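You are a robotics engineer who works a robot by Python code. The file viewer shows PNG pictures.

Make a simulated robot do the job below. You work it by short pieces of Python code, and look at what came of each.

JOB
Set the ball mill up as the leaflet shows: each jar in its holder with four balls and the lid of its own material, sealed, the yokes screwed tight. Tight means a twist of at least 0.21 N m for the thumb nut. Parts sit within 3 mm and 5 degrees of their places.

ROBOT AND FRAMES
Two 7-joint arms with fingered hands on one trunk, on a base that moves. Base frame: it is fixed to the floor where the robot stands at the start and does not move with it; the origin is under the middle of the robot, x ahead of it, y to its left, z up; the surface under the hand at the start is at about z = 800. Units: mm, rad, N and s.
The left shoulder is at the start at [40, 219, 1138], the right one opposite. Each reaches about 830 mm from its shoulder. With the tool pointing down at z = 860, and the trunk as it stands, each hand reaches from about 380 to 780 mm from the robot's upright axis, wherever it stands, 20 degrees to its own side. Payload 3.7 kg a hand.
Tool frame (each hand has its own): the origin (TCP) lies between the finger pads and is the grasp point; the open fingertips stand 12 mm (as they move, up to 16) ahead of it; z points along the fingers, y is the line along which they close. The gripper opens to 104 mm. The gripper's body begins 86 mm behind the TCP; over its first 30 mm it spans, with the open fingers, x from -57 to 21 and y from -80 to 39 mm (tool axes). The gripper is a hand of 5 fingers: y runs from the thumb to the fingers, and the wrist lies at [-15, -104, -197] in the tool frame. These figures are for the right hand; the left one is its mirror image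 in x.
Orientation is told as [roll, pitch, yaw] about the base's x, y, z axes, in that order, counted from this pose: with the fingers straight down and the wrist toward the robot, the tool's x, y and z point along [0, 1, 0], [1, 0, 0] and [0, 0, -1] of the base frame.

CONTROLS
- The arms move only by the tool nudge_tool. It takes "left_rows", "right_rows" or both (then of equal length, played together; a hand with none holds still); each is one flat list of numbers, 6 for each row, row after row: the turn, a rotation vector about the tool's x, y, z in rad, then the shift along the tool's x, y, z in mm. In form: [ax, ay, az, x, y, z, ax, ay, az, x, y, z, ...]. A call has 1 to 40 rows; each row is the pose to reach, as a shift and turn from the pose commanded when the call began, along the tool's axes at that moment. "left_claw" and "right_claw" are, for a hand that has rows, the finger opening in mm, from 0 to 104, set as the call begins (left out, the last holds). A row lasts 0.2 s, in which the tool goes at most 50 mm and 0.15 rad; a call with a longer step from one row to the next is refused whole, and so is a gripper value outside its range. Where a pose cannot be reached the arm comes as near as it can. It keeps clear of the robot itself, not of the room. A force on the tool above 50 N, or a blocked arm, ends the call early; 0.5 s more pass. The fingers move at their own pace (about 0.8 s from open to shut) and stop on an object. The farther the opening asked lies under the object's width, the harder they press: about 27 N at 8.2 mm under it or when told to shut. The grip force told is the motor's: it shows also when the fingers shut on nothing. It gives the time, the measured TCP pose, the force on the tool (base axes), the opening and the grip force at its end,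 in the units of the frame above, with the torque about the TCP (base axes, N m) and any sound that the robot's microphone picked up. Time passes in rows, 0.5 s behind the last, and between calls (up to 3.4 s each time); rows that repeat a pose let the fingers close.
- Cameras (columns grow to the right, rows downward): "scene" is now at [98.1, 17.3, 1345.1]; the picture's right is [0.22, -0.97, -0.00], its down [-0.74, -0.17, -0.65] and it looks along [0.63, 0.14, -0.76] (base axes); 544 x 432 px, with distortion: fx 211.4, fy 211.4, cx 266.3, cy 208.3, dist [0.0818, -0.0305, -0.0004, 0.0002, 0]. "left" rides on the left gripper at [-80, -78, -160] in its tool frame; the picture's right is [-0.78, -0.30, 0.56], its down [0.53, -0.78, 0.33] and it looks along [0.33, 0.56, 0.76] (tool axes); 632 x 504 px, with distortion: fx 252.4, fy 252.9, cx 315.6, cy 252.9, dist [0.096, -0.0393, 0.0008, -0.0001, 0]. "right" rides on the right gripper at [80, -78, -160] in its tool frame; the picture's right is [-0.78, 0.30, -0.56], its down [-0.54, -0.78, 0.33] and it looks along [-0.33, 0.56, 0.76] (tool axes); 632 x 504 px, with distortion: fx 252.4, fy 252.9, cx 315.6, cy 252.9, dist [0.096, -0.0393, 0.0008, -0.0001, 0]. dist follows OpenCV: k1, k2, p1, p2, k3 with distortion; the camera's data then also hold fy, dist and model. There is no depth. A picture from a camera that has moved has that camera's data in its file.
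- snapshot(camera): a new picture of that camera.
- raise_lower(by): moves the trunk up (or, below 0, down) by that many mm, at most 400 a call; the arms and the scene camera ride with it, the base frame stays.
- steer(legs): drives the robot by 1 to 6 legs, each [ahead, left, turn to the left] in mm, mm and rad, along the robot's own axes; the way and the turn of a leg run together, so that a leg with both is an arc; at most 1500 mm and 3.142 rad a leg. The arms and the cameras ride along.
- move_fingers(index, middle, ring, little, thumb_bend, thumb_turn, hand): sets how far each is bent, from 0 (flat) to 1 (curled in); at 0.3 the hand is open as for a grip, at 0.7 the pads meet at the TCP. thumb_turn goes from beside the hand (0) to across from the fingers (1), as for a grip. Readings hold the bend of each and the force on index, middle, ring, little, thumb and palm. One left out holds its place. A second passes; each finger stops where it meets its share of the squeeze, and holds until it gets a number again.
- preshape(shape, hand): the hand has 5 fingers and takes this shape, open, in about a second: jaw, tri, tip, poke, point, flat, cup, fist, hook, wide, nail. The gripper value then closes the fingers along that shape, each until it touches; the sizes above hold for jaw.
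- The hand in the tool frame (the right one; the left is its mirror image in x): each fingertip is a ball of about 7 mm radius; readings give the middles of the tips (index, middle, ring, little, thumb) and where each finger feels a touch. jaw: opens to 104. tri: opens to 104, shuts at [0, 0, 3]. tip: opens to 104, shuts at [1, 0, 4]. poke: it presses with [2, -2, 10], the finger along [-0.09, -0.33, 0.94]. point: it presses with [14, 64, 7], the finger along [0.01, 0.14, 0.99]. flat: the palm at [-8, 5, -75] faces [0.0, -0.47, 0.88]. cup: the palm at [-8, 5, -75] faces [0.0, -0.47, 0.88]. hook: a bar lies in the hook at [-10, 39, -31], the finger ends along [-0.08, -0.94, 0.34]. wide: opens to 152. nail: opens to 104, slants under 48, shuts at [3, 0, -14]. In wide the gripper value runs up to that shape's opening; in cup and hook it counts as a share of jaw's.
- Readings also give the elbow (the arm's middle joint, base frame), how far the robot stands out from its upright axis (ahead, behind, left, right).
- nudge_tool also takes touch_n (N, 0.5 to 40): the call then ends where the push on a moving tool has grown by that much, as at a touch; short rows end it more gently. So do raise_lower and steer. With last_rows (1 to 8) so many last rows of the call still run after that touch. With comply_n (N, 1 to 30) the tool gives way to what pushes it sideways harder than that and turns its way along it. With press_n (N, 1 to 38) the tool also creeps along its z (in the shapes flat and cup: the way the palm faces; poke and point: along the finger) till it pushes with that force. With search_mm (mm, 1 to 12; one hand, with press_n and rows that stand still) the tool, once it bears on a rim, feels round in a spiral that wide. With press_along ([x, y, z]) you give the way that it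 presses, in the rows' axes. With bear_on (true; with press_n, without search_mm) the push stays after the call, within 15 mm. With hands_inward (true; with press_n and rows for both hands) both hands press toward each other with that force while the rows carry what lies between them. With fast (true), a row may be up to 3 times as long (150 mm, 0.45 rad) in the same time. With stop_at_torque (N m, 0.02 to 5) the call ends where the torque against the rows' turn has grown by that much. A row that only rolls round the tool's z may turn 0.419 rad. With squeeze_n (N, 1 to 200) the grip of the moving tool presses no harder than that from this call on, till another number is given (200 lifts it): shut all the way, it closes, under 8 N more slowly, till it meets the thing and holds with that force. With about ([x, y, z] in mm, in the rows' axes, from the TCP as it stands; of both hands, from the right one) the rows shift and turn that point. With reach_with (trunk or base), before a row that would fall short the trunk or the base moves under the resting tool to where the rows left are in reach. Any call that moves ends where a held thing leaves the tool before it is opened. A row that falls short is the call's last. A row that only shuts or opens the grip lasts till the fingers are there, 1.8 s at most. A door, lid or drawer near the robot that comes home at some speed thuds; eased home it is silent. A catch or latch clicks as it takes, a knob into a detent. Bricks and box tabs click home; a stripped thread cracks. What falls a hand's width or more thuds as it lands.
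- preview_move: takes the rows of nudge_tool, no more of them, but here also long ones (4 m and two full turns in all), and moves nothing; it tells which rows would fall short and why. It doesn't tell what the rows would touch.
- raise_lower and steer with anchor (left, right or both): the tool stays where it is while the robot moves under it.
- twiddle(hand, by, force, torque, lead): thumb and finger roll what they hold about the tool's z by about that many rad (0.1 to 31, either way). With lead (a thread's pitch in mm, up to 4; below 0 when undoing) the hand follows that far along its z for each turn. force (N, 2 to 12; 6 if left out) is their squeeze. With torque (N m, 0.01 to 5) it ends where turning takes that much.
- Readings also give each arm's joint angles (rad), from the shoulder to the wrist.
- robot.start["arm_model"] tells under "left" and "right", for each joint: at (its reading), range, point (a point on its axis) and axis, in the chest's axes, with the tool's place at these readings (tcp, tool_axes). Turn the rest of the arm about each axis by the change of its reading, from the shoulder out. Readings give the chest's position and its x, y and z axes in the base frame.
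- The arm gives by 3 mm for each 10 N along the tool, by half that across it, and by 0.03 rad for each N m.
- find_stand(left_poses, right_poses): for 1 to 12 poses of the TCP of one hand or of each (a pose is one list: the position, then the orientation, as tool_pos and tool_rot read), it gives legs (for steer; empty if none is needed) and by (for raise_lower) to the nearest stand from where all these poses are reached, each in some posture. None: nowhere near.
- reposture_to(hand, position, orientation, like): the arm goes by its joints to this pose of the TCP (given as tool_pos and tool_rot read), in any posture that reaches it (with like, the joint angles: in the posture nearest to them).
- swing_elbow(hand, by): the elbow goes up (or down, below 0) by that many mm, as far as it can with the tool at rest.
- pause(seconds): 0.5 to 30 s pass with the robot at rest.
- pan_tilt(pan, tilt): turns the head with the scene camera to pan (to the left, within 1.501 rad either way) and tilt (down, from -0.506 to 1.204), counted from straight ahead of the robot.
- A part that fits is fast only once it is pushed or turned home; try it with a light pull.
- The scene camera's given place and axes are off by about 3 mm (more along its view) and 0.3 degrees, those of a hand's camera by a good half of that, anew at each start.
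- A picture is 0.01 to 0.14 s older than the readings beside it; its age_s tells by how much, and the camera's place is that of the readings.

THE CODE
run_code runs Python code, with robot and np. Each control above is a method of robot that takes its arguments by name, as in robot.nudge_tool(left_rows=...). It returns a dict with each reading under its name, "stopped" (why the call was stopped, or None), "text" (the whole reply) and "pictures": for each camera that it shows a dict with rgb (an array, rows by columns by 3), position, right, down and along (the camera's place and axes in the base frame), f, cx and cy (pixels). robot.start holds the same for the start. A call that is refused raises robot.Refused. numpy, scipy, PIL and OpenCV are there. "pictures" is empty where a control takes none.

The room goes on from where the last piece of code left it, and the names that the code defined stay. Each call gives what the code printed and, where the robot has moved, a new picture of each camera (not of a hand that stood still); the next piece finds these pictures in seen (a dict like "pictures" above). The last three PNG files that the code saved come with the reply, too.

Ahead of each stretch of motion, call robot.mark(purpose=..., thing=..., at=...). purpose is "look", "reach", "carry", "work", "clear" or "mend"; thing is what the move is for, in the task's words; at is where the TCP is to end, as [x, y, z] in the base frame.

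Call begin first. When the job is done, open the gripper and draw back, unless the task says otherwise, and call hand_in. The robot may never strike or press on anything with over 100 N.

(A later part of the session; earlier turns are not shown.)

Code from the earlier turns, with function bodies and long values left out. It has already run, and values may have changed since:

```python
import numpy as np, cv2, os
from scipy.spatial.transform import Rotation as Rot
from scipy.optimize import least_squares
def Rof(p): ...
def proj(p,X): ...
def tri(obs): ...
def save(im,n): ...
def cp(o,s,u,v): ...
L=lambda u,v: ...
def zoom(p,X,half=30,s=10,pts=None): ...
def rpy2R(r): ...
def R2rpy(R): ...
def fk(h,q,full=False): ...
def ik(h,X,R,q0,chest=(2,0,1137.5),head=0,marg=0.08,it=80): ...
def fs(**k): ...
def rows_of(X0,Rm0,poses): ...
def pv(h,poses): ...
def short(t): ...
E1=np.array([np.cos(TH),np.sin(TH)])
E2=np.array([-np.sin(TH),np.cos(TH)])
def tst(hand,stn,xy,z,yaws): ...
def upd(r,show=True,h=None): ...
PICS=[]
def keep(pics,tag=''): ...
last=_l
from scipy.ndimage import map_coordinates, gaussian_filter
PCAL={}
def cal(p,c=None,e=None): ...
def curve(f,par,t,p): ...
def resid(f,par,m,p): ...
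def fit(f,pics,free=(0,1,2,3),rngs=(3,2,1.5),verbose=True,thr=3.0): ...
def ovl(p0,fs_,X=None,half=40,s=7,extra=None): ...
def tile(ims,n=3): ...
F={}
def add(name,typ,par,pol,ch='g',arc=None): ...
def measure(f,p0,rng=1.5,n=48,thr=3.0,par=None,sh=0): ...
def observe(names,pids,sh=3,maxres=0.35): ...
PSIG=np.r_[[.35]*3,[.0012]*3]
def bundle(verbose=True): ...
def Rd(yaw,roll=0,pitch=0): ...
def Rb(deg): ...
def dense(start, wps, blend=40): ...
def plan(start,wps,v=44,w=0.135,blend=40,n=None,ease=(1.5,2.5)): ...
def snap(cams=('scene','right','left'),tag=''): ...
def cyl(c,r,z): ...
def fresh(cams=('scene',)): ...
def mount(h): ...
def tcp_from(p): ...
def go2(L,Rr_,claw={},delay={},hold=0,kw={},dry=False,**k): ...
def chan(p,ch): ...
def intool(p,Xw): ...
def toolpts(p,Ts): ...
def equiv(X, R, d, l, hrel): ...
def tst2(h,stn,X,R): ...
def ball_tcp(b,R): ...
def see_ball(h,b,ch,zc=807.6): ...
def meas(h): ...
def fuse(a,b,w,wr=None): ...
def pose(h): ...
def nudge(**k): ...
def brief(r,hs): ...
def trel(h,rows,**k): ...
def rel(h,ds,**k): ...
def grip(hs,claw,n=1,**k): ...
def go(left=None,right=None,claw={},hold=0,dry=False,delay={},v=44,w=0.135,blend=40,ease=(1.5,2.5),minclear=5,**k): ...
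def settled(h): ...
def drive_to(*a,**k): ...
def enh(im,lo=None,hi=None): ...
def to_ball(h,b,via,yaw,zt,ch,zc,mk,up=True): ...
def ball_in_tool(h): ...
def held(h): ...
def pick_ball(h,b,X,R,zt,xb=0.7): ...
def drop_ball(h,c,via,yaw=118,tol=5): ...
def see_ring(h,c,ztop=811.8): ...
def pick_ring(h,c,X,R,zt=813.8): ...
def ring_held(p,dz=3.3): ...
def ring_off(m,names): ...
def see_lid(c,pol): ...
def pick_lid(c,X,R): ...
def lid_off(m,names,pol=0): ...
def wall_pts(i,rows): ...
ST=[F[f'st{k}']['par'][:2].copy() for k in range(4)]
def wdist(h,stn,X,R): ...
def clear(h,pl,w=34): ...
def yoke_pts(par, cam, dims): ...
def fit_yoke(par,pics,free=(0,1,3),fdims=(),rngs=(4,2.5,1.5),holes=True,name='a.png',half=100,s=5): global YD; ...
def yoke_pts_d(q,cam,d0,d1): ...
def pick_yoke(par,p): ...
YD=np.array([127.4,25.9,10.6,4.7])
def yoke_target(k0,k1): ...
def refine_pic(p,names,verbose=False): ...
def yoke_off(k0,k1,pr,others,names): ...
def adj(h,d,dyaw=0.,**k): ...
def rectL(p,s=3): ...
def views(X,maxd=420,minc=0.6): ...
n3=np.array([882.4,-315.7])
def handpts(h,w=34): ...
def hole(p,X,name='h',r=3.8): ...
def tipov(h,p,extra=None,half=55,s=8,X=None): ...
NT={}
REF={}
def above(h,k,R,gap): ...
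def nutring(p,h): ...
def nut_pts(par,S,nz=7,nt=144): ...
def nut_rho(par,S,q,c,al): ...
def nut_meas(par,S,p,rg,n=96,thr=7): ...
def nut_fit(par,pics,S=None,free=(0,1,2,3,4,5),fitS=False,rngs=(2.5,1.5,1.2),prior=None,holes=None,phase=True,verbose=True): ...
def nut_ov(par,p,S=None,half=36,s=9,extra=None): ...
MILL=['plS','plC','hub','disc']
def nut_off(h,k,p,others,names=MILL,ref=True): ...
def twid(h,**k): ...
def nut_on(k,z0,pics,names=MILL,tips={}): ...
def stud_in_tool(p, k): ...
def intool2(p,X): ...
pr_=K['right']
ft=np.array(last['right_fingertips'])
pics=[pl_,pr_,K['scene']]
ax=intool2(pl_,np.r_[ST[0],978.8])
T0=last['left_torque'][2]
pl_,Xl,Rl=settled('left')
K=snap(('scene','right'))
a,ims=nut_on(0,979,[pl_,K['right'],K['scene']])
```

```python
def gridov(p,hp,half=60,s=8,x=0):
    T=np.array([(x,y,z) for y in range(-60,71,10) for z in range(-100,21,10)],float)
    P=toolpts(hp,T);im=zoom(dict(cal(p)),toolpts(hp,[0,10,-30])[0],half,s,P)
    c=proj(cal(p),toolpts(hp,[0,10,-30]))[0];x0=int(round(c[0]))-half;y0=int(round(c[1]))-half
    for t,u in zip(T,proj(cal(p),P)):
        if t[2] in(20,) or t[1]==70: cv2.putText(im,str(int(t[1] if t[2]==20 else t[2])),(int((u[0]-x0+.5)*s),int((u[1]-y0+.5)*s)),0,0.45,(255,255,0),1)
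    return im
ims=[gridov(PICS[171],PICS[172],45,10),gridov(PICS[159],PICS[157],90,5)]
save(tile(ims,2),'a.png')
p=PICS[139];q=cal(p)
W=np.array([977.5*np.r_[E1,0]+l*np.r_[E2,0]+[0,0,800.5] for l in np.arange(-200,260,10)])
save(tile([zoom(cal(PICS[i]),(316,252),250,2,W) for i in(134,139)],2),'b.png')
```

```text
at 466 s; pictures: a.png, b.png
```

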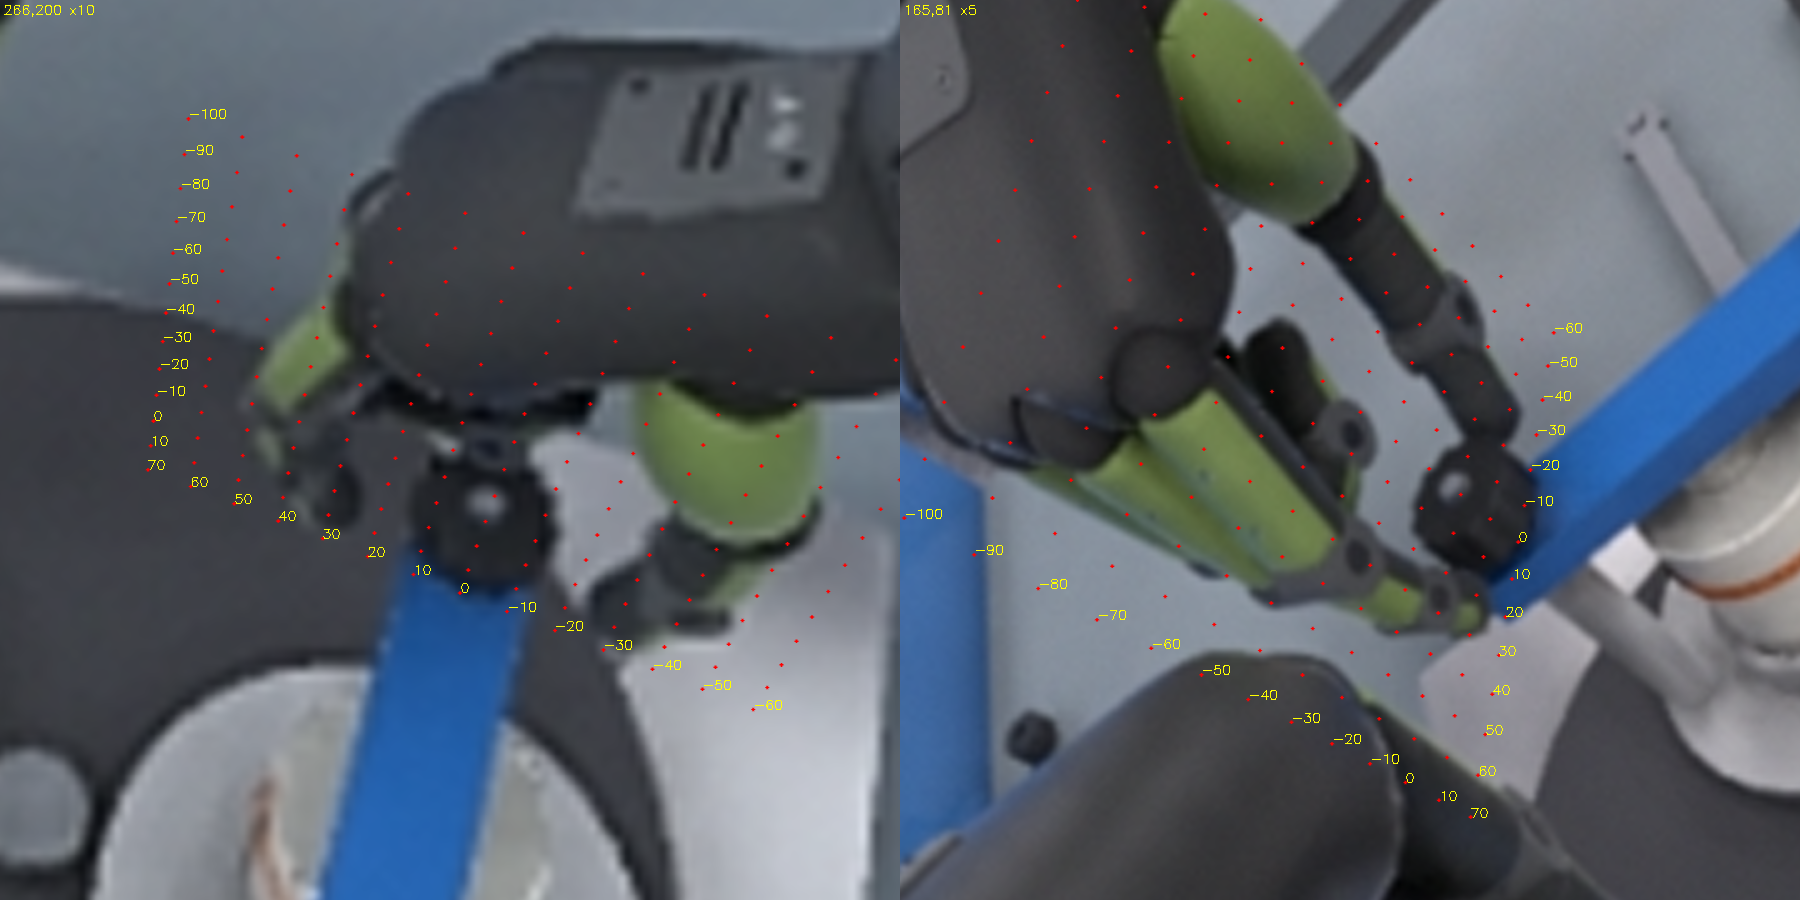

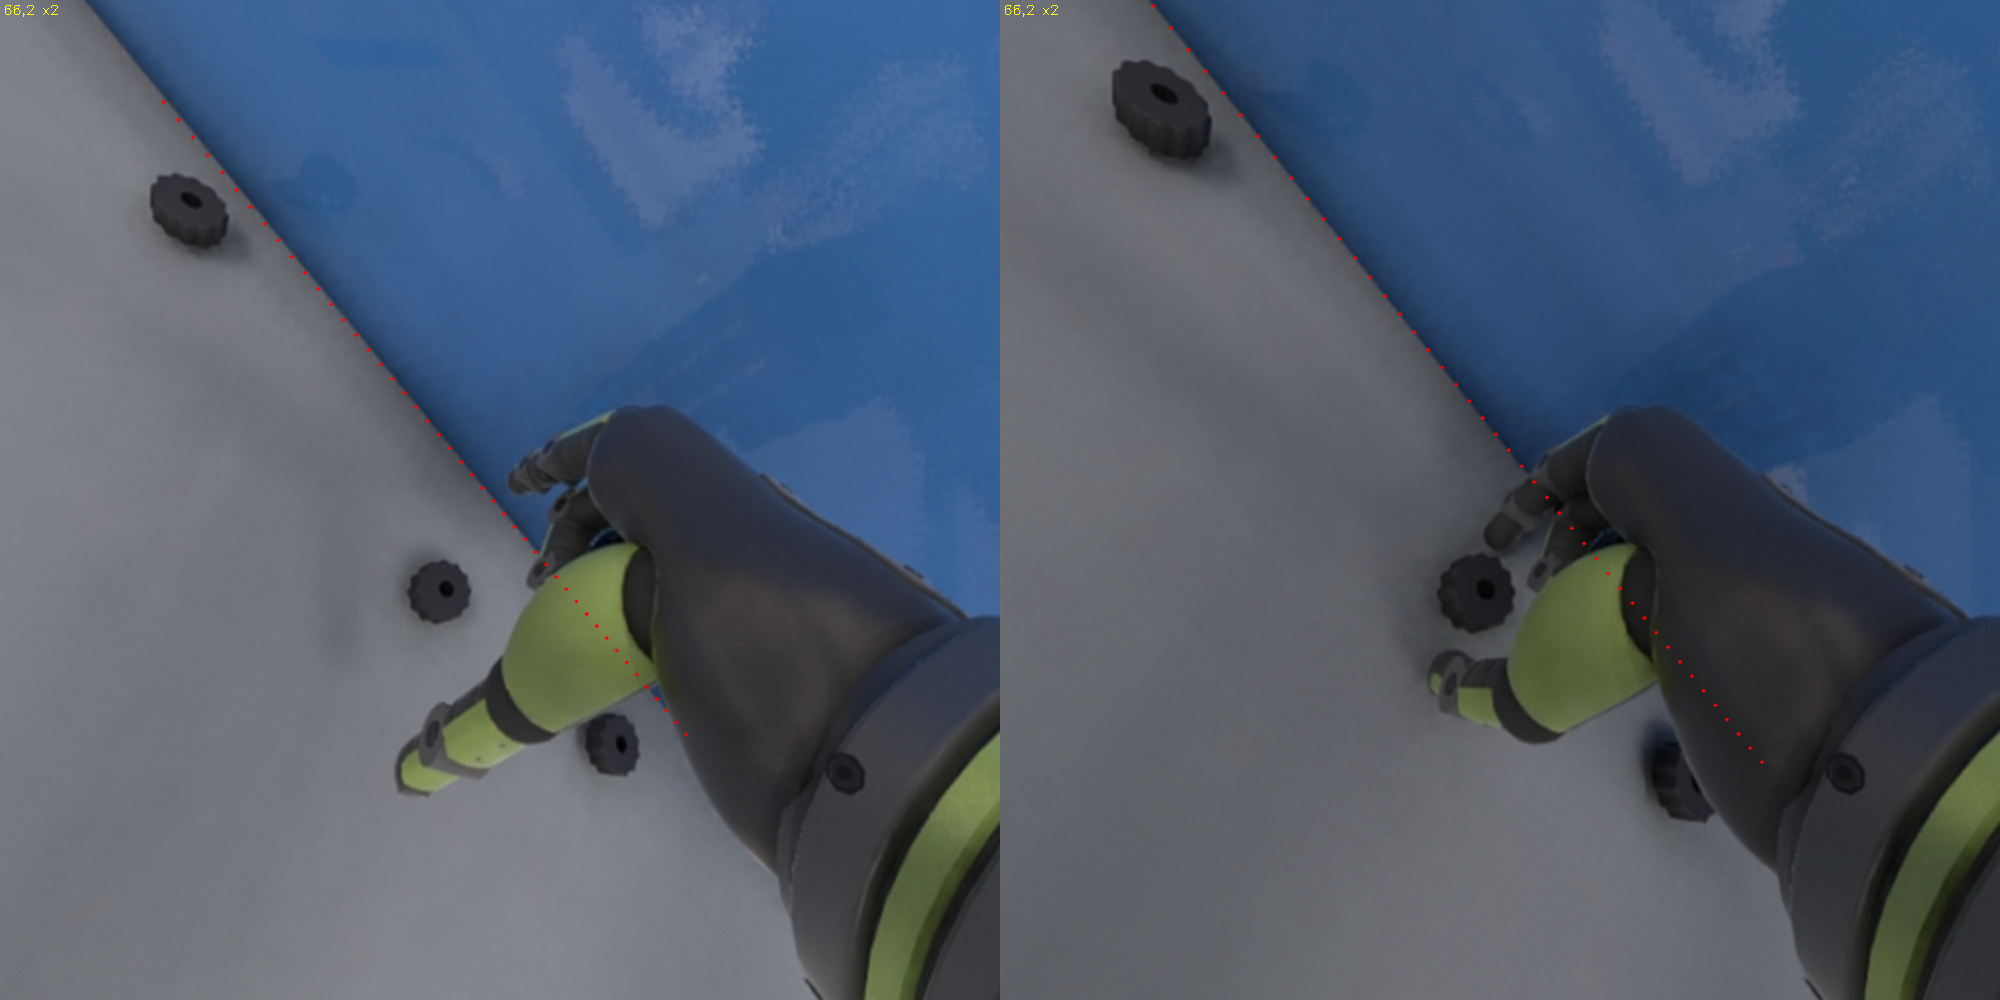

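```python
def handpts(h,w=34):
    o=w/2+7
    A=np.array([(0,o,3,7.5),(2,o*0.85+11,-9,8),(4,w*0.42+24.5,-28,10),(-9,30,-36,10),(9,28,-70,14),(-15,28,-70,14),(-45,20,-70,14),(-28,28,-36,10),(-45,18,-42,10),(-26,-6,-55,9),(-37,-8,-62,9),
      (0,-o,3,8),(0,-o/2-25,-25,11),(3,-45,-70,21),(-15,-20,-110,42),(-15,-65,-150,38),(-15,-104,-197,45),(85,-86,-171,35)],float)
    if h=='left':A[:,0]*=-1
    return A
for a_ in(-15,-25,-35,-45):
    t=pv('right',[(np.r_[n3,900.],Rb(a_)),(np.r_[n3,814.],Rb(a_))])['text'].split('\n')[0]
    print(a_,short(t),clear('right',[(np.r_[n3,815.],Rb(a_))],38))
X,R=pose('right');Xl,Rl=pose('left')
wr=[(X+[0,0,42],R,12),(np.r_[n3-45*E1,985.],Rb(-15),90),(np.r_[n3-10*E1,858.],Rb(-30))]
wl=[(Xl+[0,0,45],Rl,15),(np.array([504,435,1026.]),Rb(-80))]
go(left=wl,right=wr,claw={'right':38,'left':46},dry=True);
```

```text
-15 ok {'leaf': (430, 0, 17), 'wall': (1, 0, 2), 'post': (361, 0, 17), 'mill': (236, 0, 17), 'wrist': (580, 580)}
-25 ok {'leaf': (422, 0, 17), 'wall': (3, 0, 2), 'post': (369, 0, 16), 'mill': (248, 0, 17), 'wrist': (581, 581)}
-35 ok {'leaf': (419, 0, 17), 'wall': (6, 0, 2), 'post': (362, 0, 16), 'mill': (242, 0, 16), 'wrist': (586, 586)}
-45 ok {'leaf': (420, 0, 17), 'wall': (10, 0, 2), 'post': (359, 0, 16), 'mill': (240, 0, 16), 'wrist': (594, 594)}
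rows 19 {'left': {'leaf': (256, 0, 11), 'wall': (339, 1, 16), 'post': (17, 0, 11), 'mill': (93, 0, 11), 'wrist': (308, 382)}, 'right': {'leaf': (333, 0, 8), 'wall': (14, 18, 2), 'post': (17, 0, 11), 'mill': (102, 0, 11), 'wrist': (291, 564)}} every row is in reach
at 466 s; pictures: scene
```

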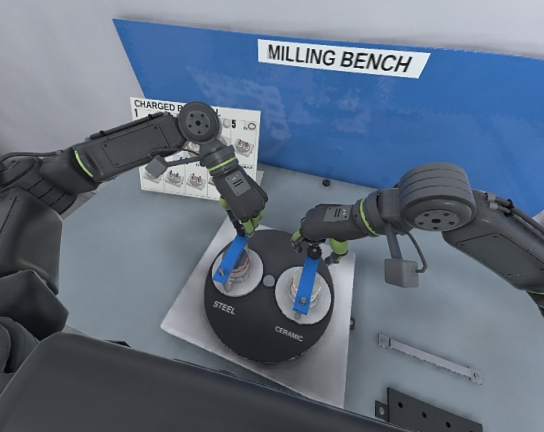

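```python
robot.mark(purpose='clear',thing='thumb nut for the steel yoke, far stud',at=[504,435,1026])
grip(['left'],44)
X,R=pose('right');Xl,Rl=pose('left')
wr=[(X+[0,0,42],R,12),(np.r_[n3-50*E1,985.],Rb(-20),90),(np.r_[n3-8*E1,856.],Rb(-40))]
wl=[(Xl+[0,0,45],Rl,15),(np.array([504,435,1026.]),Rb(-80))]
robot.mark(purpose='reach',thing='third thumb nut',at=[*n3,815.5])
go(left=wl,right=wr,claw={'right':39},ease=(2.5,3))
pr_,Xr,Rr=settled('right');K=snap(('scene','left'))
a,_=nut_fit(np.r_[n3,817.5,0,0,0],[pr_],free=(0,1,5));print(a[:2]@E1,intool(pr_,a[:3]),Xr)
W=np.array([977.5*np.r_[E1,0]+l*np.r_[E2,0]+[0,0,800.5] for l in np.arange(-300,260,10)])
save(tile([nut_ov(a,pr_,half=50,s=10),zoom(cal(pr_),(316,252),250,2,W)],2),'a.png')
```

```text
t=467.4 | left [585.3, 235.9, 977.1] [0.003, -0.006, -2.25] F[0.8, 0.0, 0.7] T[0.0, 0.01, 0.01] w=45.7 g=0.1 ff=[0.0, 0.1, 0.0, 0.1, 0.0, 0.1] 
rows 21 {'left': {'leaf': (255, 0, 11), 'wall': (339, 2, 16), 'post': (17, 0, 11), 'mill': (91, 0, 11), 'wrist': (308, 382)}, 'right': {'leaf': (330, 0, 8), 'wall': (15, 20, 2), 'post': (16, 0, 11), 'mill': (96, 0, 11), 'wrist': (290, 573)}} 
t=472.0 | left [504.2, 435.2, 1026.1] [0.003, 0.002, -1.589] F[-0.3, -0.1, 0.5] T[-0.02, -0.02, 0.03] w=45.7 g=0.1 ff=[0.1, 0.0, 0.0, 0.1, 0.0, 0.0] | right [873.1, -312.3, 856.3] [0.002, 0.001, -0.881] F[-0.4, 0.1, -0.4] T[0.0, 0.01, -0.02] w=37.9 g=0.1 ff=[0.1, 0.1, 0.0, 0.1, 0.0, 0.1] 
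pics {'scene': 174, 'left': 175}
nut [ 883.23 -315.18  817.5 ] tilt [0. 0.] ph 7.33075157518447  [(173, 96, np.float64(0.19))] 1
926.3897700905255 [ 6.47  9.01 39.91] [ 872.71 -312.41  857.09]
at 472 s; pictures: scene, right, left, a.png
```

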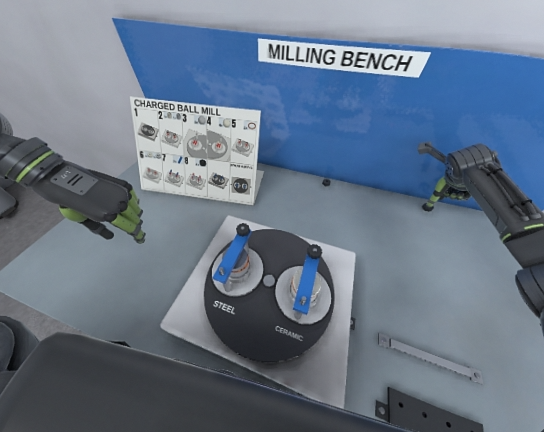

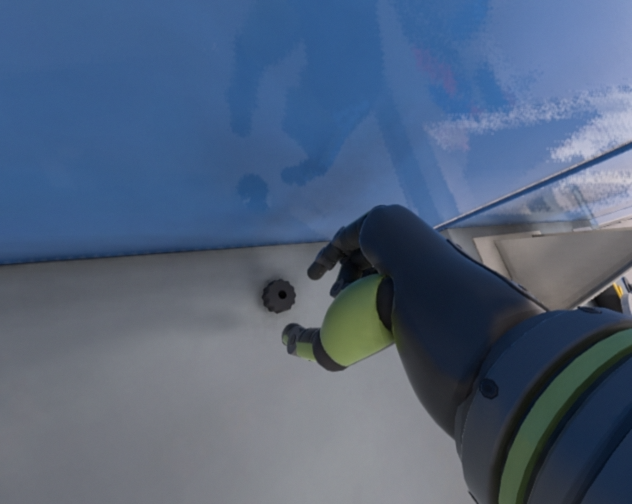

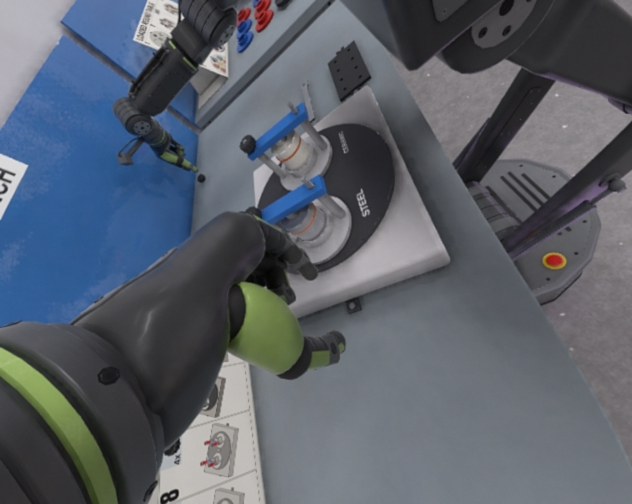

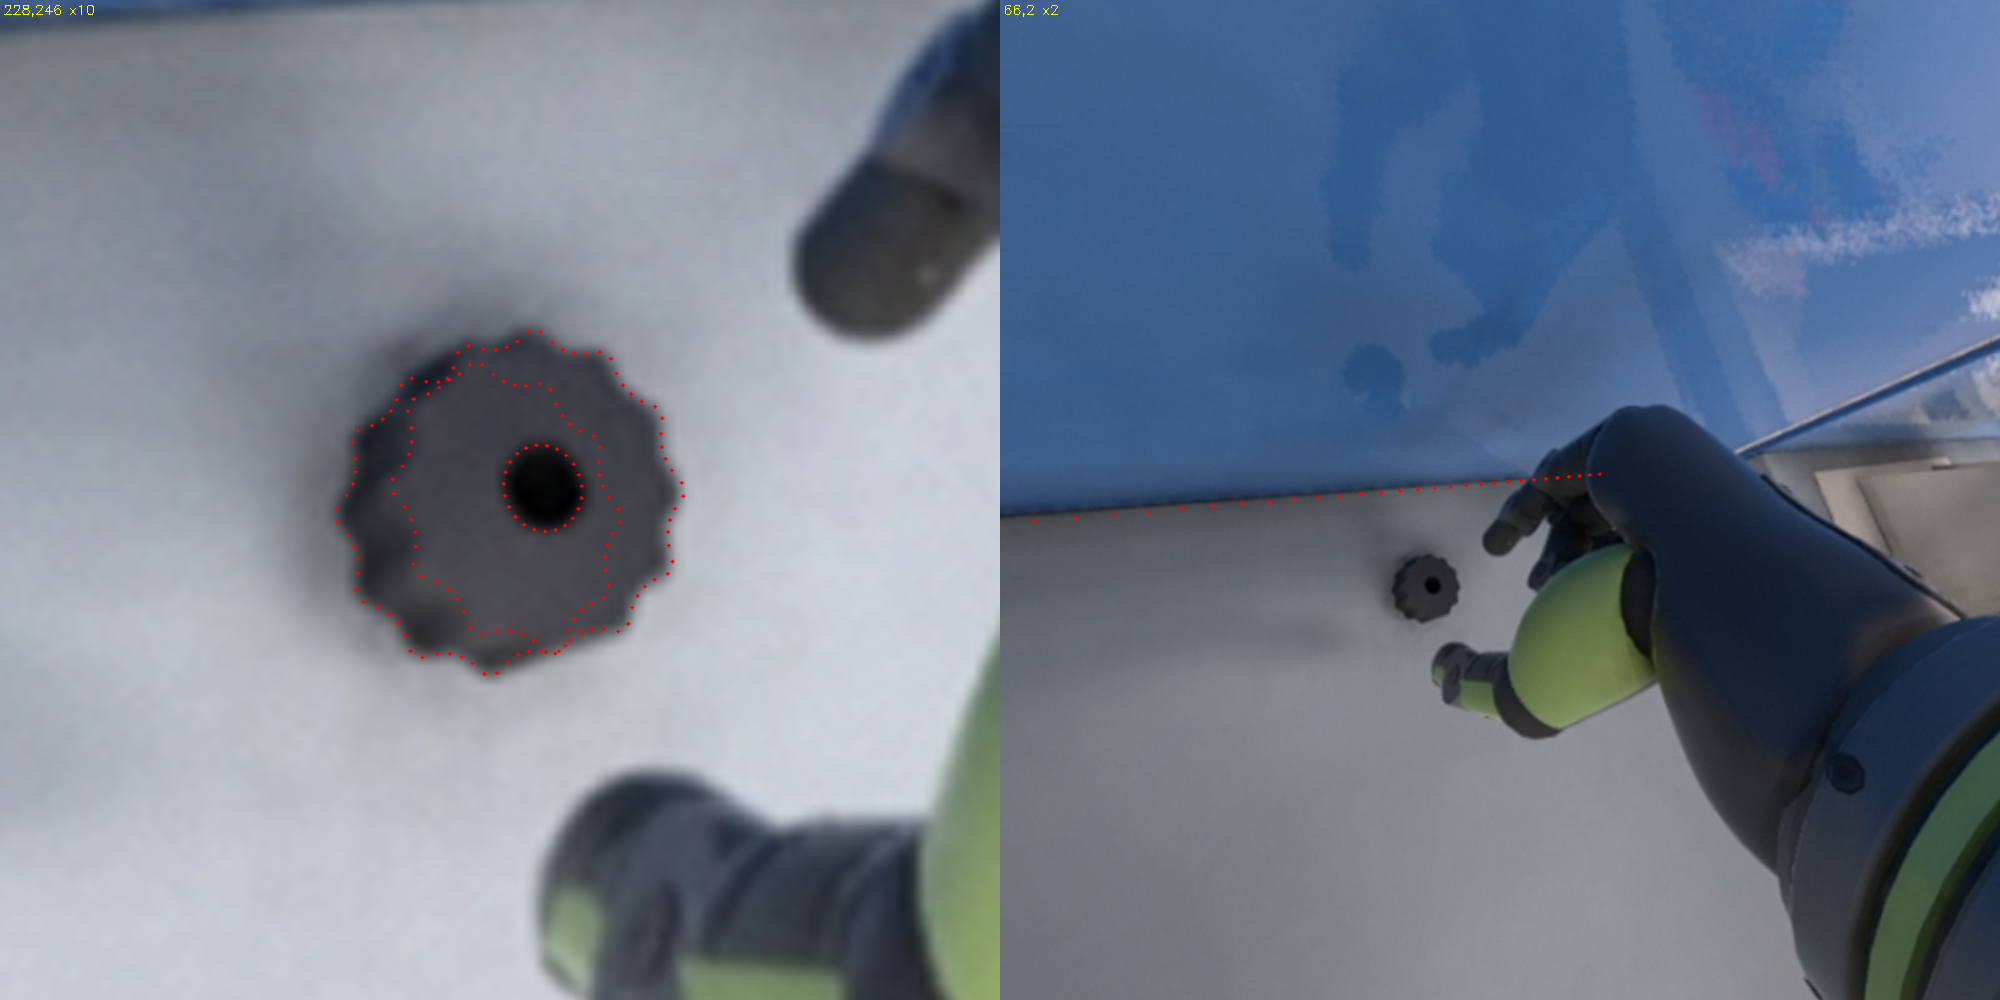

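```python
t=intool(pr_,a[:3])-[0.4,-0.6,-2.3]
rows=[[t[0]*u,t[1]*u,t[2]*w_] for u,w_ in((.3,.11),(.6,.23),(.85,.35),(1,.47),(1,.59),(1,.71),(1,.83),(1,.93),(1,1))]
r=trel('right',rows,touch_n=4)
pr_,Xr,Rr=settled('right')
ft=np.array(last['right_fingertips']);pr_['tips']=[ft[0],ft[4]]
a,_=nut_fit(np.r_[a[:2],817.5,0,0,0],[pr_],free=(0,1,5));print(intool(pr_,a[:3]),ft[[0,4]])
```

```text
t=474.3 | right [885.0, -316.9, 813.3] [0.002, 0.002, -0.881] F[-0.4, 0.1, 0.4] T[0.03, -0.04, -0.01] w=37.9 g=0.0 ff=[0.1, 0.1, 0.0, 0.0, 0.0, 0.0] 
nut [ 883.1  -315.05  817.5 ] tilt [0. 0.] ph 7.264952654051106  [(176, 84, np.float64(0.21))] 1
[ 0.07 -2.39 -4.42] [[ -0.4  26.    3.9]
 [  0.  -28.2   2.7]]
at 474 s; pictures: scene, right
```

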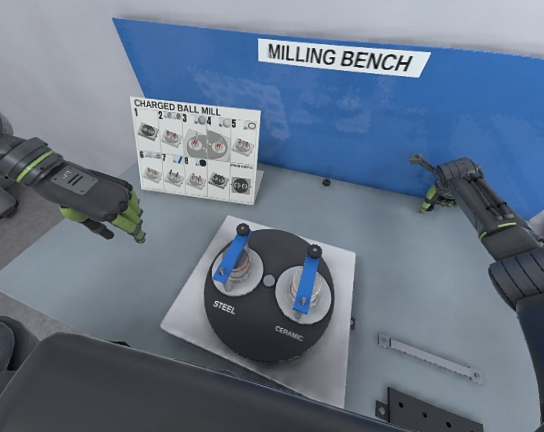

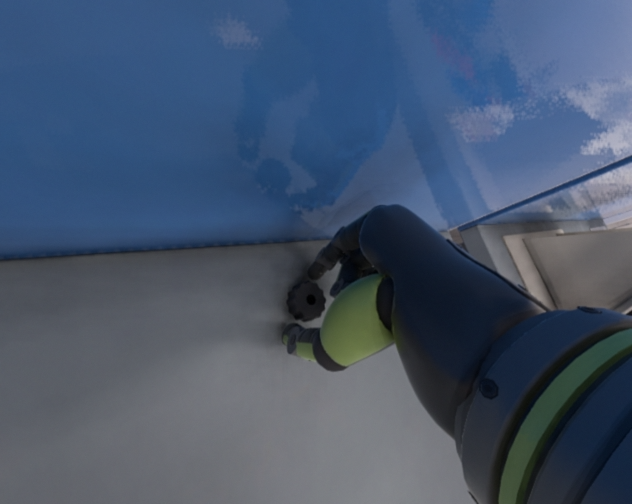

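```python
trel('right',[[0,-0.8,-1.2]]*7,right_claw=0.,squeeze_n=9)
pr_,Xr,Rr=settled('right')
ft=np.array(last['right_fingertips']);pr_['tips']=[ft[0],ft[4]]
a,_=nut_fit(np.r_[a[:2],817.5,0,0,0],[pr_],free=(0,1,3,4,5));print(intool(pr_,a[:3]),ft[[0,4]],last['right_touch'])
NT['right']=intool(pr_,a[:3]);REF['right']=pr_
save(nut_ov(a,pr_,half=40,s=10),'a.png')
Rr_=Rb(135);Ar=above('right',3,Rr_,4);print(Ar)
Xr,Rr=pose('right')
wr=[(Xr+[0,0,30]-12*np.r_[E1,0],Rr,25),(np.r_[Xr[:2]-110*E1+60*E2,960.],Rb(-10),80),(np.r_[Ar[:2]+60*E1-110*E2,1035.],Rb(100),80),(Ar+[3,-5,28],Rr_,20),(Ar,Rr_)]
go(right=wr,dry=True,ease=(2.5,3.5));
```

```text
t=476.2 | right [883.3, -317.8, 813.9] [0.0, 0.001, -0.882] F[-0.4, -0.1, -0.5] T[-0.04, 0.06, 0.04] w=25.2 g=8.8 ff=[7.5, 0.1, 0.1, 0.0, 7.5, 0.0] 
nut [ 885.56 -317.59  817.5 ] tilt [ 4.15 -0.38] ph 1.3470460168183906  [(177, 56, np.float64(0.11))] 1
[ 0.5   0.6  -3.27] [[ -0.2  20.7   4. ]
 [  1.2 -18.1   3.6]] [[-0.9, 16.4, 3.6], None, None, None, [1.6, -13.3, 3.3]]
[459.66  97.91 997.93]
rows 27 {'right': {'leaf': (401, 3, 17), 'wall': (11, 0, 4), 'post': (15, 26, 0), 'mill': (109, 26, 11), 'wrist': (275, 585)}} every row is in reach
at 476 s; pictures: scene, right, a.png
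```

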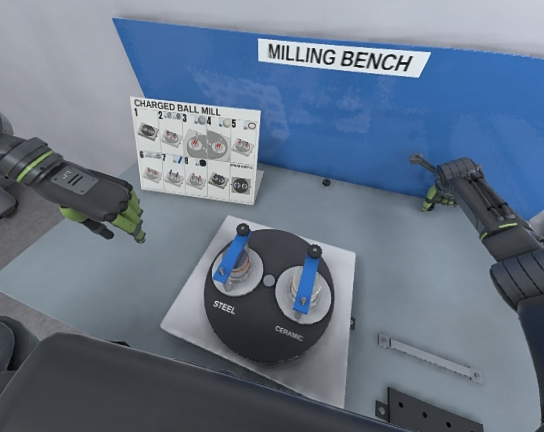

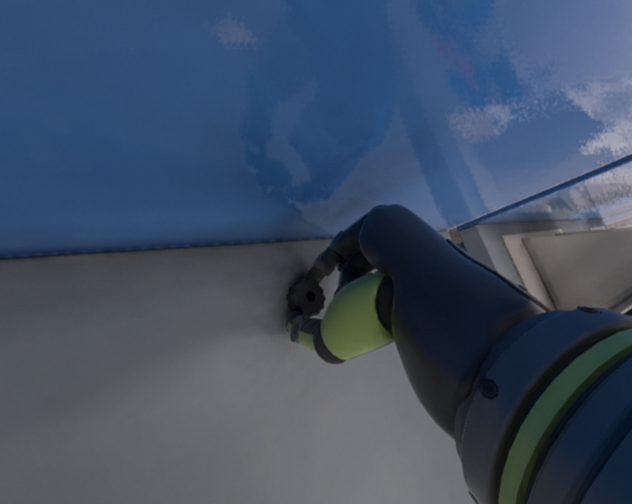

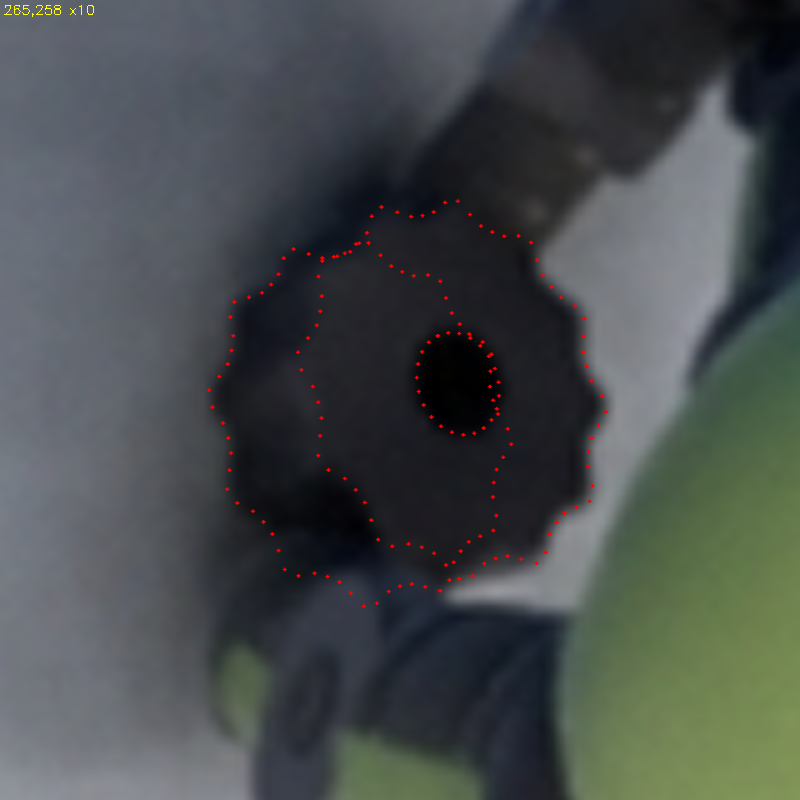

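```python
robot.mark(purpose='carry',thing='thumb nut for the ceramic yoke, near stud',at=[float(v) for v in Ar])
go(right=wr,ease=(2.5,3.5))
pr_,Xr,Rr=settled('right');K=snap(('scene','left'))
orr,ar,i2=nut_off('right',3,pr_,[K['left'],K['scene']])
save(tile(i2,3),'a.png')
```

```text
rows 27 {'right': {'leaf': (401, 3, 17), 'wall': (11, 0, 4), 'post': (15, 26, 0), 'mill': (109, 26, 11), 'wrist': (275, 585)}} 
t=482.6 | right [460.1, 101.2, 996.6] [0.004, -0.004, 2.17] F[0.4, -0.5, -0.6] T[0.01, -0.01, 0.0] w=24.7 g=9.1 ff=[7.2, 0.0, 0.0, 0.0, 7.2, 0.1] 
pics {'scene': 179, 'left': 180}
right [-0.33 -0.25  0.7  -0.4   1.03 -0.16] [('disc', 32, np.float64(0.13))]
left [-3.75 -0.53  0.04  0.79 -0.02 -0.82] [('plS', 23, np.float64(0.44)), ('plC', 27, np.float64(0.12)), ('disc', 30, np.float64(0.23))]
scene [-0.02  0.27 -0.01  0.66 -0.17  0.02] [('plS', 39, np.float64(0.14)), ('plC', 21, np.float64(0.13)), ('hub', 48, np.float64(0.2)), ('disc', 34, np.float64(0.1))]
nut [ 460.43  101.72 1000.5 ] tilt [-3.22 -0.39] ph 26.418080017153166  [(178, 51, np.float64(0.19)), (179, 43, np.float64(0.21))] 1
right pred top [460.2  102.19 999.66] bottom [460.54 100.76 983.53] gap 3.3322851874306707 stud-bottom [-1.63 -2.64] stud-top [-1.52 -3.6 ] tcp [461.27 101.99 996.72]
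at 483 s; pictures: scene, right, a.png
```

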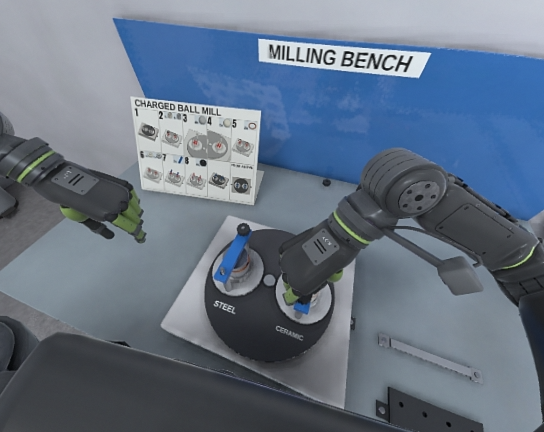

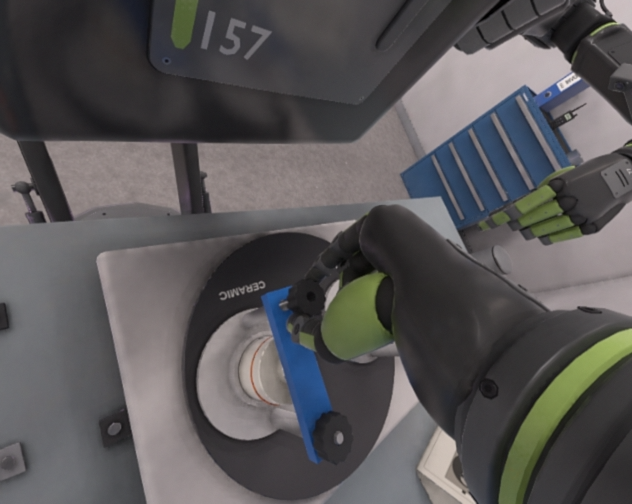

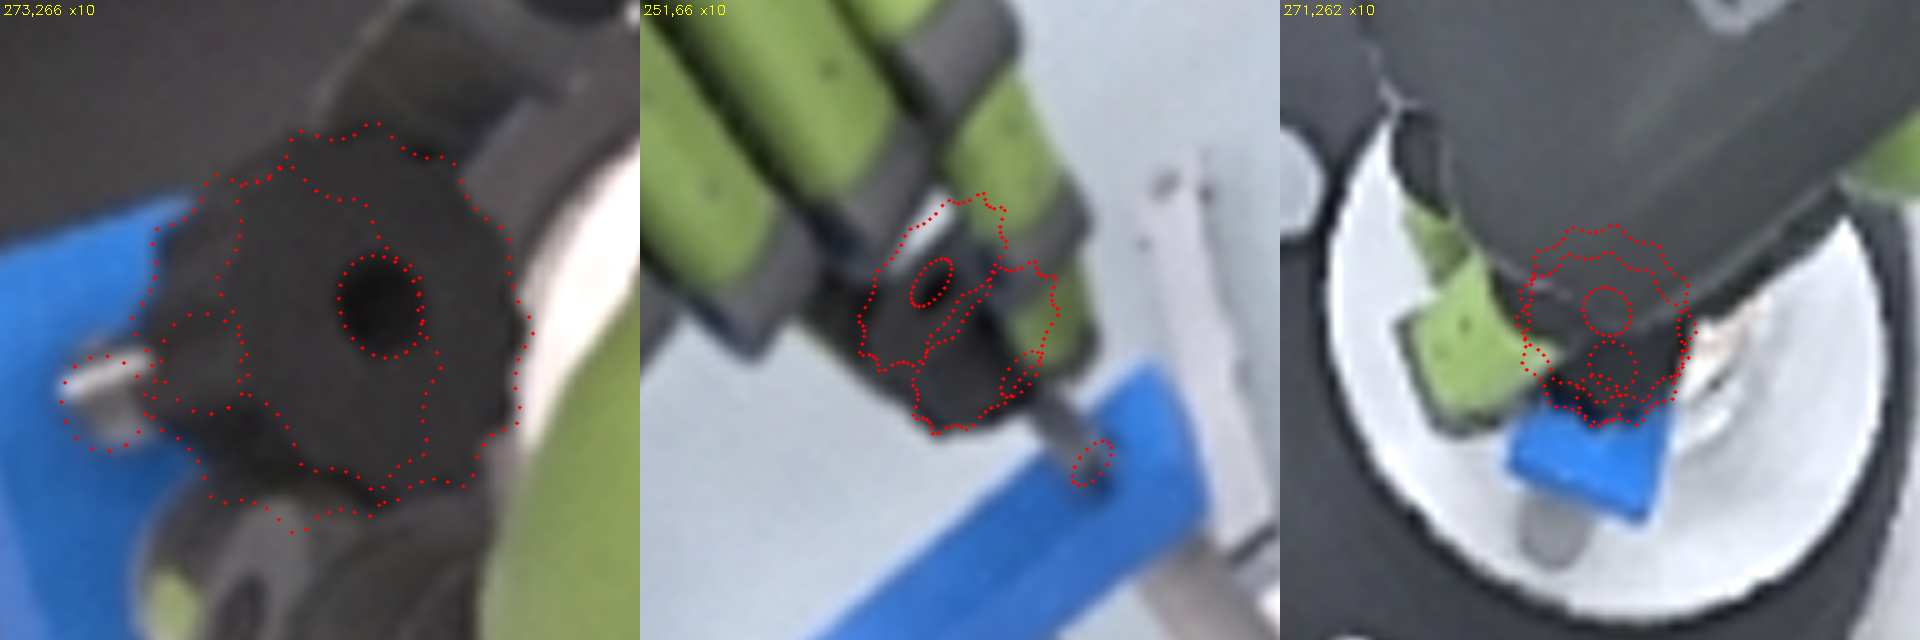

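```python
YP={'C':np.r_[507.15,89.03,962.4,np.radians(168.7),0,0],'S':np.r_[537.95,245.7,962.35,np.radians(168.1),0,0]}
for k in range(4):F['top%d'%k]=dict(name='top%d'%k,type='circle',par=np.r_[ST[k],979.9,4.15],pol=-1,ch='g',arc=None)
def yoke_meas(par,p0,rg):
    p=cal(p0);P_,Tn,O,Kd=yoke_pts(par,p['position'],YD);uv=proj(p,P_);tg=proj(p,P_+0.3*Tn)-uv;out=proj(p,P_+0.3*O)-uv
    nr=np.c_[tg[:,1],-tg[:,0]];nr/=np.linalg.norm(nr,axis=1,keepdims=True)+1e-9;nr*=np.sign((nr*out).sum(1))[:,None]
    im=p0['rgb'].astype(float);gb=gaussian_filter(im[...,2]-im[...,0],.5)
    sx=np.arange(-rg-.5,rg+.51,.1);pts=uv[:,None]+nr[:,None]*sx[None,:,None]
    v=map_coordinates(gb,[pts[...,1],pts[...,0]],order=3,mode='nearest')
    d=-(v[:,10:]-v[:,:-10]);i=d.argmax(1);ok=(d.max(1)>12)&(i>0)&(i<d.shape[1]-1)&(uv[:,0]>3)&(uv[:,1]>3)&(uv[:,0]<im.shape[1]-4)&(uv[:,1]<im.shape[0]-4)&(Kd==0)
    return P_[ok],(uv+nr*sx[5:-5][i][:,None])[ok],nr[ok]
def refine2(p,names=MILL,yokes='CS',verbose=True):
    PCAL[p['id']]=np.zeros(6)
    for it,rg in enumerate((3.5,2,1.3)):
        ms=[(F[n],m) for n in names for m in [measure(F[n],p,rng=rg)] if m]
        ym=[m for y in yokes for m in [yoke_meas(YP[y],p,rg)] if len(m[0])>8]
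        def fun(e):
            q=cal(p,e=e*PSIG*1.5)
            return np.concatenate([resid(f,f['par'],m,q)/0.3 for f,m in ms]+[((proj(q,P_)-uv)*nr).sum(1)/0.3 for P_,uv,nr in ym]+[e*1.5])
        r=least_squares(fun,PCAL[p['id']]/PSIG/1.5,loss='cauchy',f_scale=1.);PCAL[p['id']]=r.x*PSIG*1.5
    q=cal(p)
    if verbose:print(p['cam'],r.x*1.5,[(f['name'],len(m['t']),float(np.median(abs(resid(f,f['par'],m,q))).round(2))) for f,m in ms],[(len(P_),float(np.median(abs(((proj(q,P_)-uv)*nr).sum(1))).round(2))) for P_,uv,nr in ym])
def nut_off2(h,k,p,others,names,use_other=True):
    for q in [p]+others: refine2(q,names)
    ft=np.array(last[h+'_fingertips']);p['tips']=[ft[0],ft[4]]
    q0=cal(REF[h]);Hc=Rof(q0)@(toolpts(REF[h],NT[h])[0]-q0['position']);q=cal(p);H=q['position']+Rof(q).T@Hc;dep=np.linalg.norm(Hc)
    pr=lambda a:np.r_[(np.linalg.norm(a[:3]-q['position'])-dep)/0.4,a[3:5]/0.08]
    res=[]
    for use in ([p],[p]+others):
        a,_=nut_fit(np.r_[H,0,0,0],use,prior=pr,holes=[p])
        Rm=Rot.from_rotvec([a[3],a[4],0]).as_matrix();b=a[:3]-17*Rm[:,2]
        off=ST[k]-b[:2];print('   bottom',b,'gap',b[2]-980.2,'stud-bottom',off,'stud-top',ST[k]-a[:2]);res.append(off)
    t=np.linspace(0,6.28,16);ex=np.vstack([np.c_[ST[k][0]+4*np.cos(t),ST[k][1]+4*np.sin(t),z+0*t] for z in(980.2,962.5)])
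    save(tile([nut_ov(a,o,extra=ex,half=32,s=10) for o in [p]+others],3),'a.png');return res,a
res,a=nut_off2('right',3,pr_,[K['left'],K['scene']],MILL+['top2','top0'])
```

```text
right [-3.19  0.93  0.58 -0.85  0.1   1.78] [('disc', 31, 0.13), ('top2', 34, 0.28)] [(69, 0.13)]
left [-6.67  1.41 -2.42  0.46 -2.38 -1.06] [('plS', 19, 0.7), ('plC', 26, 0.21), ('disc', 29, 0.13), ('top2', 48, 0.39), ('top0', 31, 0.25)] [(87, 0.11), (76, 0.19)]
scene [-0.51  2.7  -1.57 -0.62 -0.48 -0.53] [('plS', 38, 0.11), ('plC', 21, 0.1), ('hub', 48, 0.2), ('disc', 33, 0.11), ('top0', 48, 0.3)] [(18, 0.19), (87, 0.3)]
nut [460.4  101.59 999.31] tilt [-2.78 -1.5 ] ph 25.186907362666204  [(178, 51, np.float64(0.2))] 1
   bottom [460.85 100.77 982.33] gap 2.1349646345678366 stud-bottom [-1.94 -2.64] stud-top [-1.49 -3.47]
nut [460.55 102.3  998.26] tilt [-3.    0.03] ph 26.93436907783443  [(178, 51, np.float64(0.3)), (180, 44, np.float64(0.3)), (179, 42, np.float64(0.41))] 1
   bottom [460.54 101.41 981.28] gap 1.0793696189764432 stud-bottom [-1.63 -3.29] stud-top [-1.64 -4.18]
at 483 s; pictures: a.png
```

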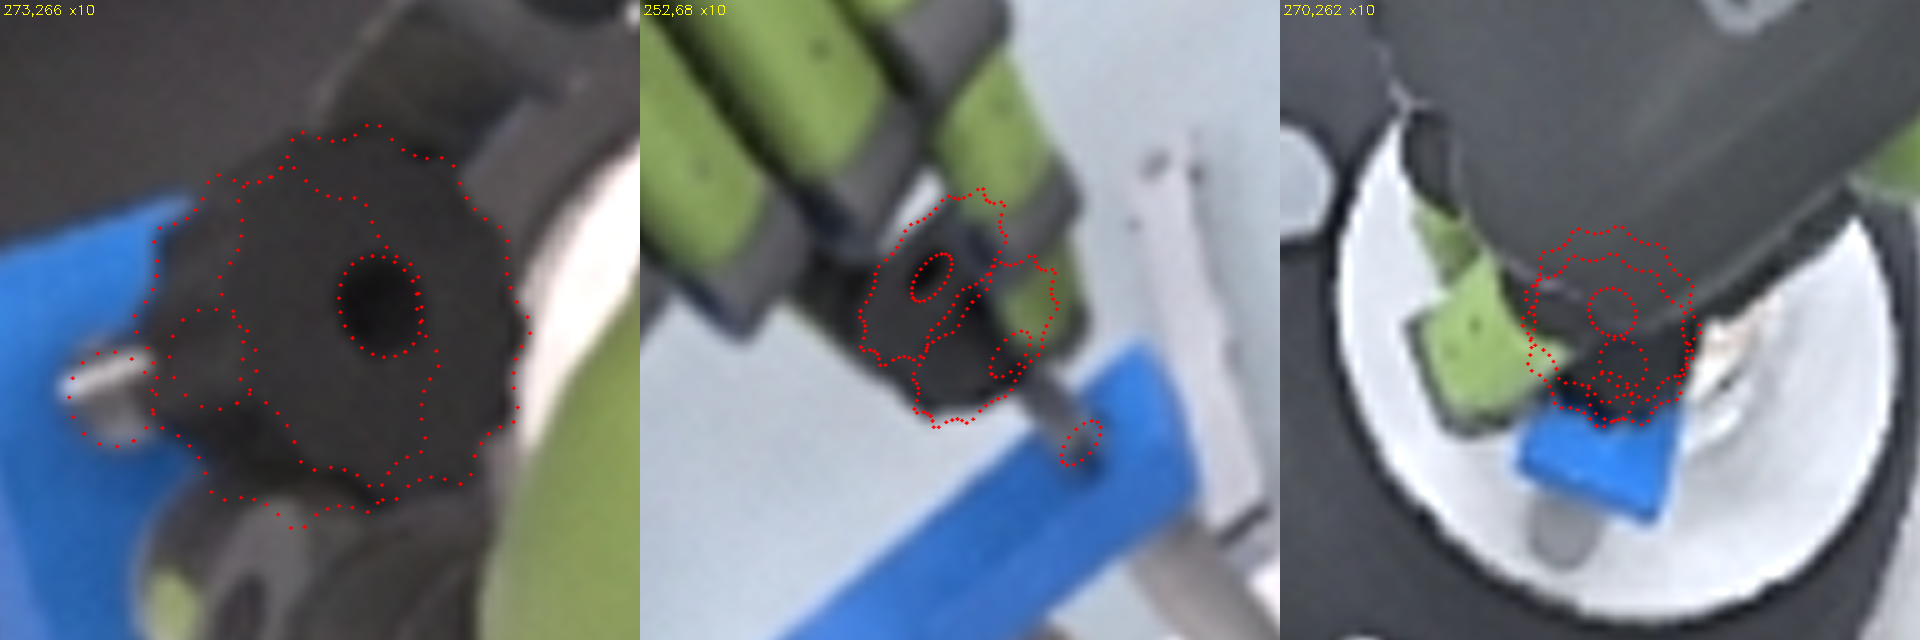

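```python
adj('right',[-1.6,-2.5,0.3])
pr_,Xr,Rr=settled('right');K=snap(('scene','left'))
res,a=nut_off2('right',3,pr_,[K['left'],K['scene']],MILL+['top2','top0'])
```

```text
t=483.4 | right [458.0, 97.5, 997.1] [0.002, -0.004, 2.17] F[0.1, -0.1, 0.4] T[-0.03, 0.01, 0.0] w=24.7 g=8.9 ff=[7.2, 0.0, 0.0, 0.0, 7.2, 0.0] 
pics {'scene': 182, 'left': 183}
right [ 1.53  1.65  0.05 -1.6  -0.54  1.66] [('disc', 31, 0.13), ('top2', 33, 0.27)] [(66, 0.13)]
left [-5.01  1.23  0.02  0.03 -1.58  0.29] [('plS', 17, 0.21), ('plC', 25, 0.2), ('disc', 29, 0.12), ('top2', 48, 0.33), ('top0', 19, 0.16)] [(85, 0.19), (75, 0.18)]
scene [-0.24  3.92 -1.5  -1.23 -0.38 -0.42] [('plS', 39, 0.1), ('plC', 20, 0.09), ('hub', 48, 0.2), ('disc', 35, 0.1), ('top0', 48, 0.3)] [(15, 0.11), (87, 0.3)]
nut [458.85  98.22 999.57] tilt [-2.97 -0.12] ph 26.52799135742437  [(181, 50, np.float64(0.18))] 1
   bottom [458.89  97.34 982.6 ] gap 2.3950056024151536 stud-bottom [0.02 0.79] stud-top [ 0.06 -0.09]
nut [458.94  99.08 998.28] tilt [-3.58 -0.48] ph 26.284420665168707  [(181, 50, np.float64(0.26)), (183, 43, np.float64(0.24)), (182, 42, np.float64(0.51))] 1
   bottom [459.08  98.02 981.31] gap 1.1125233988964283 stud-bottom [-0.17  0.11] stud-top [-0.03 -0.95]
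at 483 s; pictures: scene, right, a.png
```

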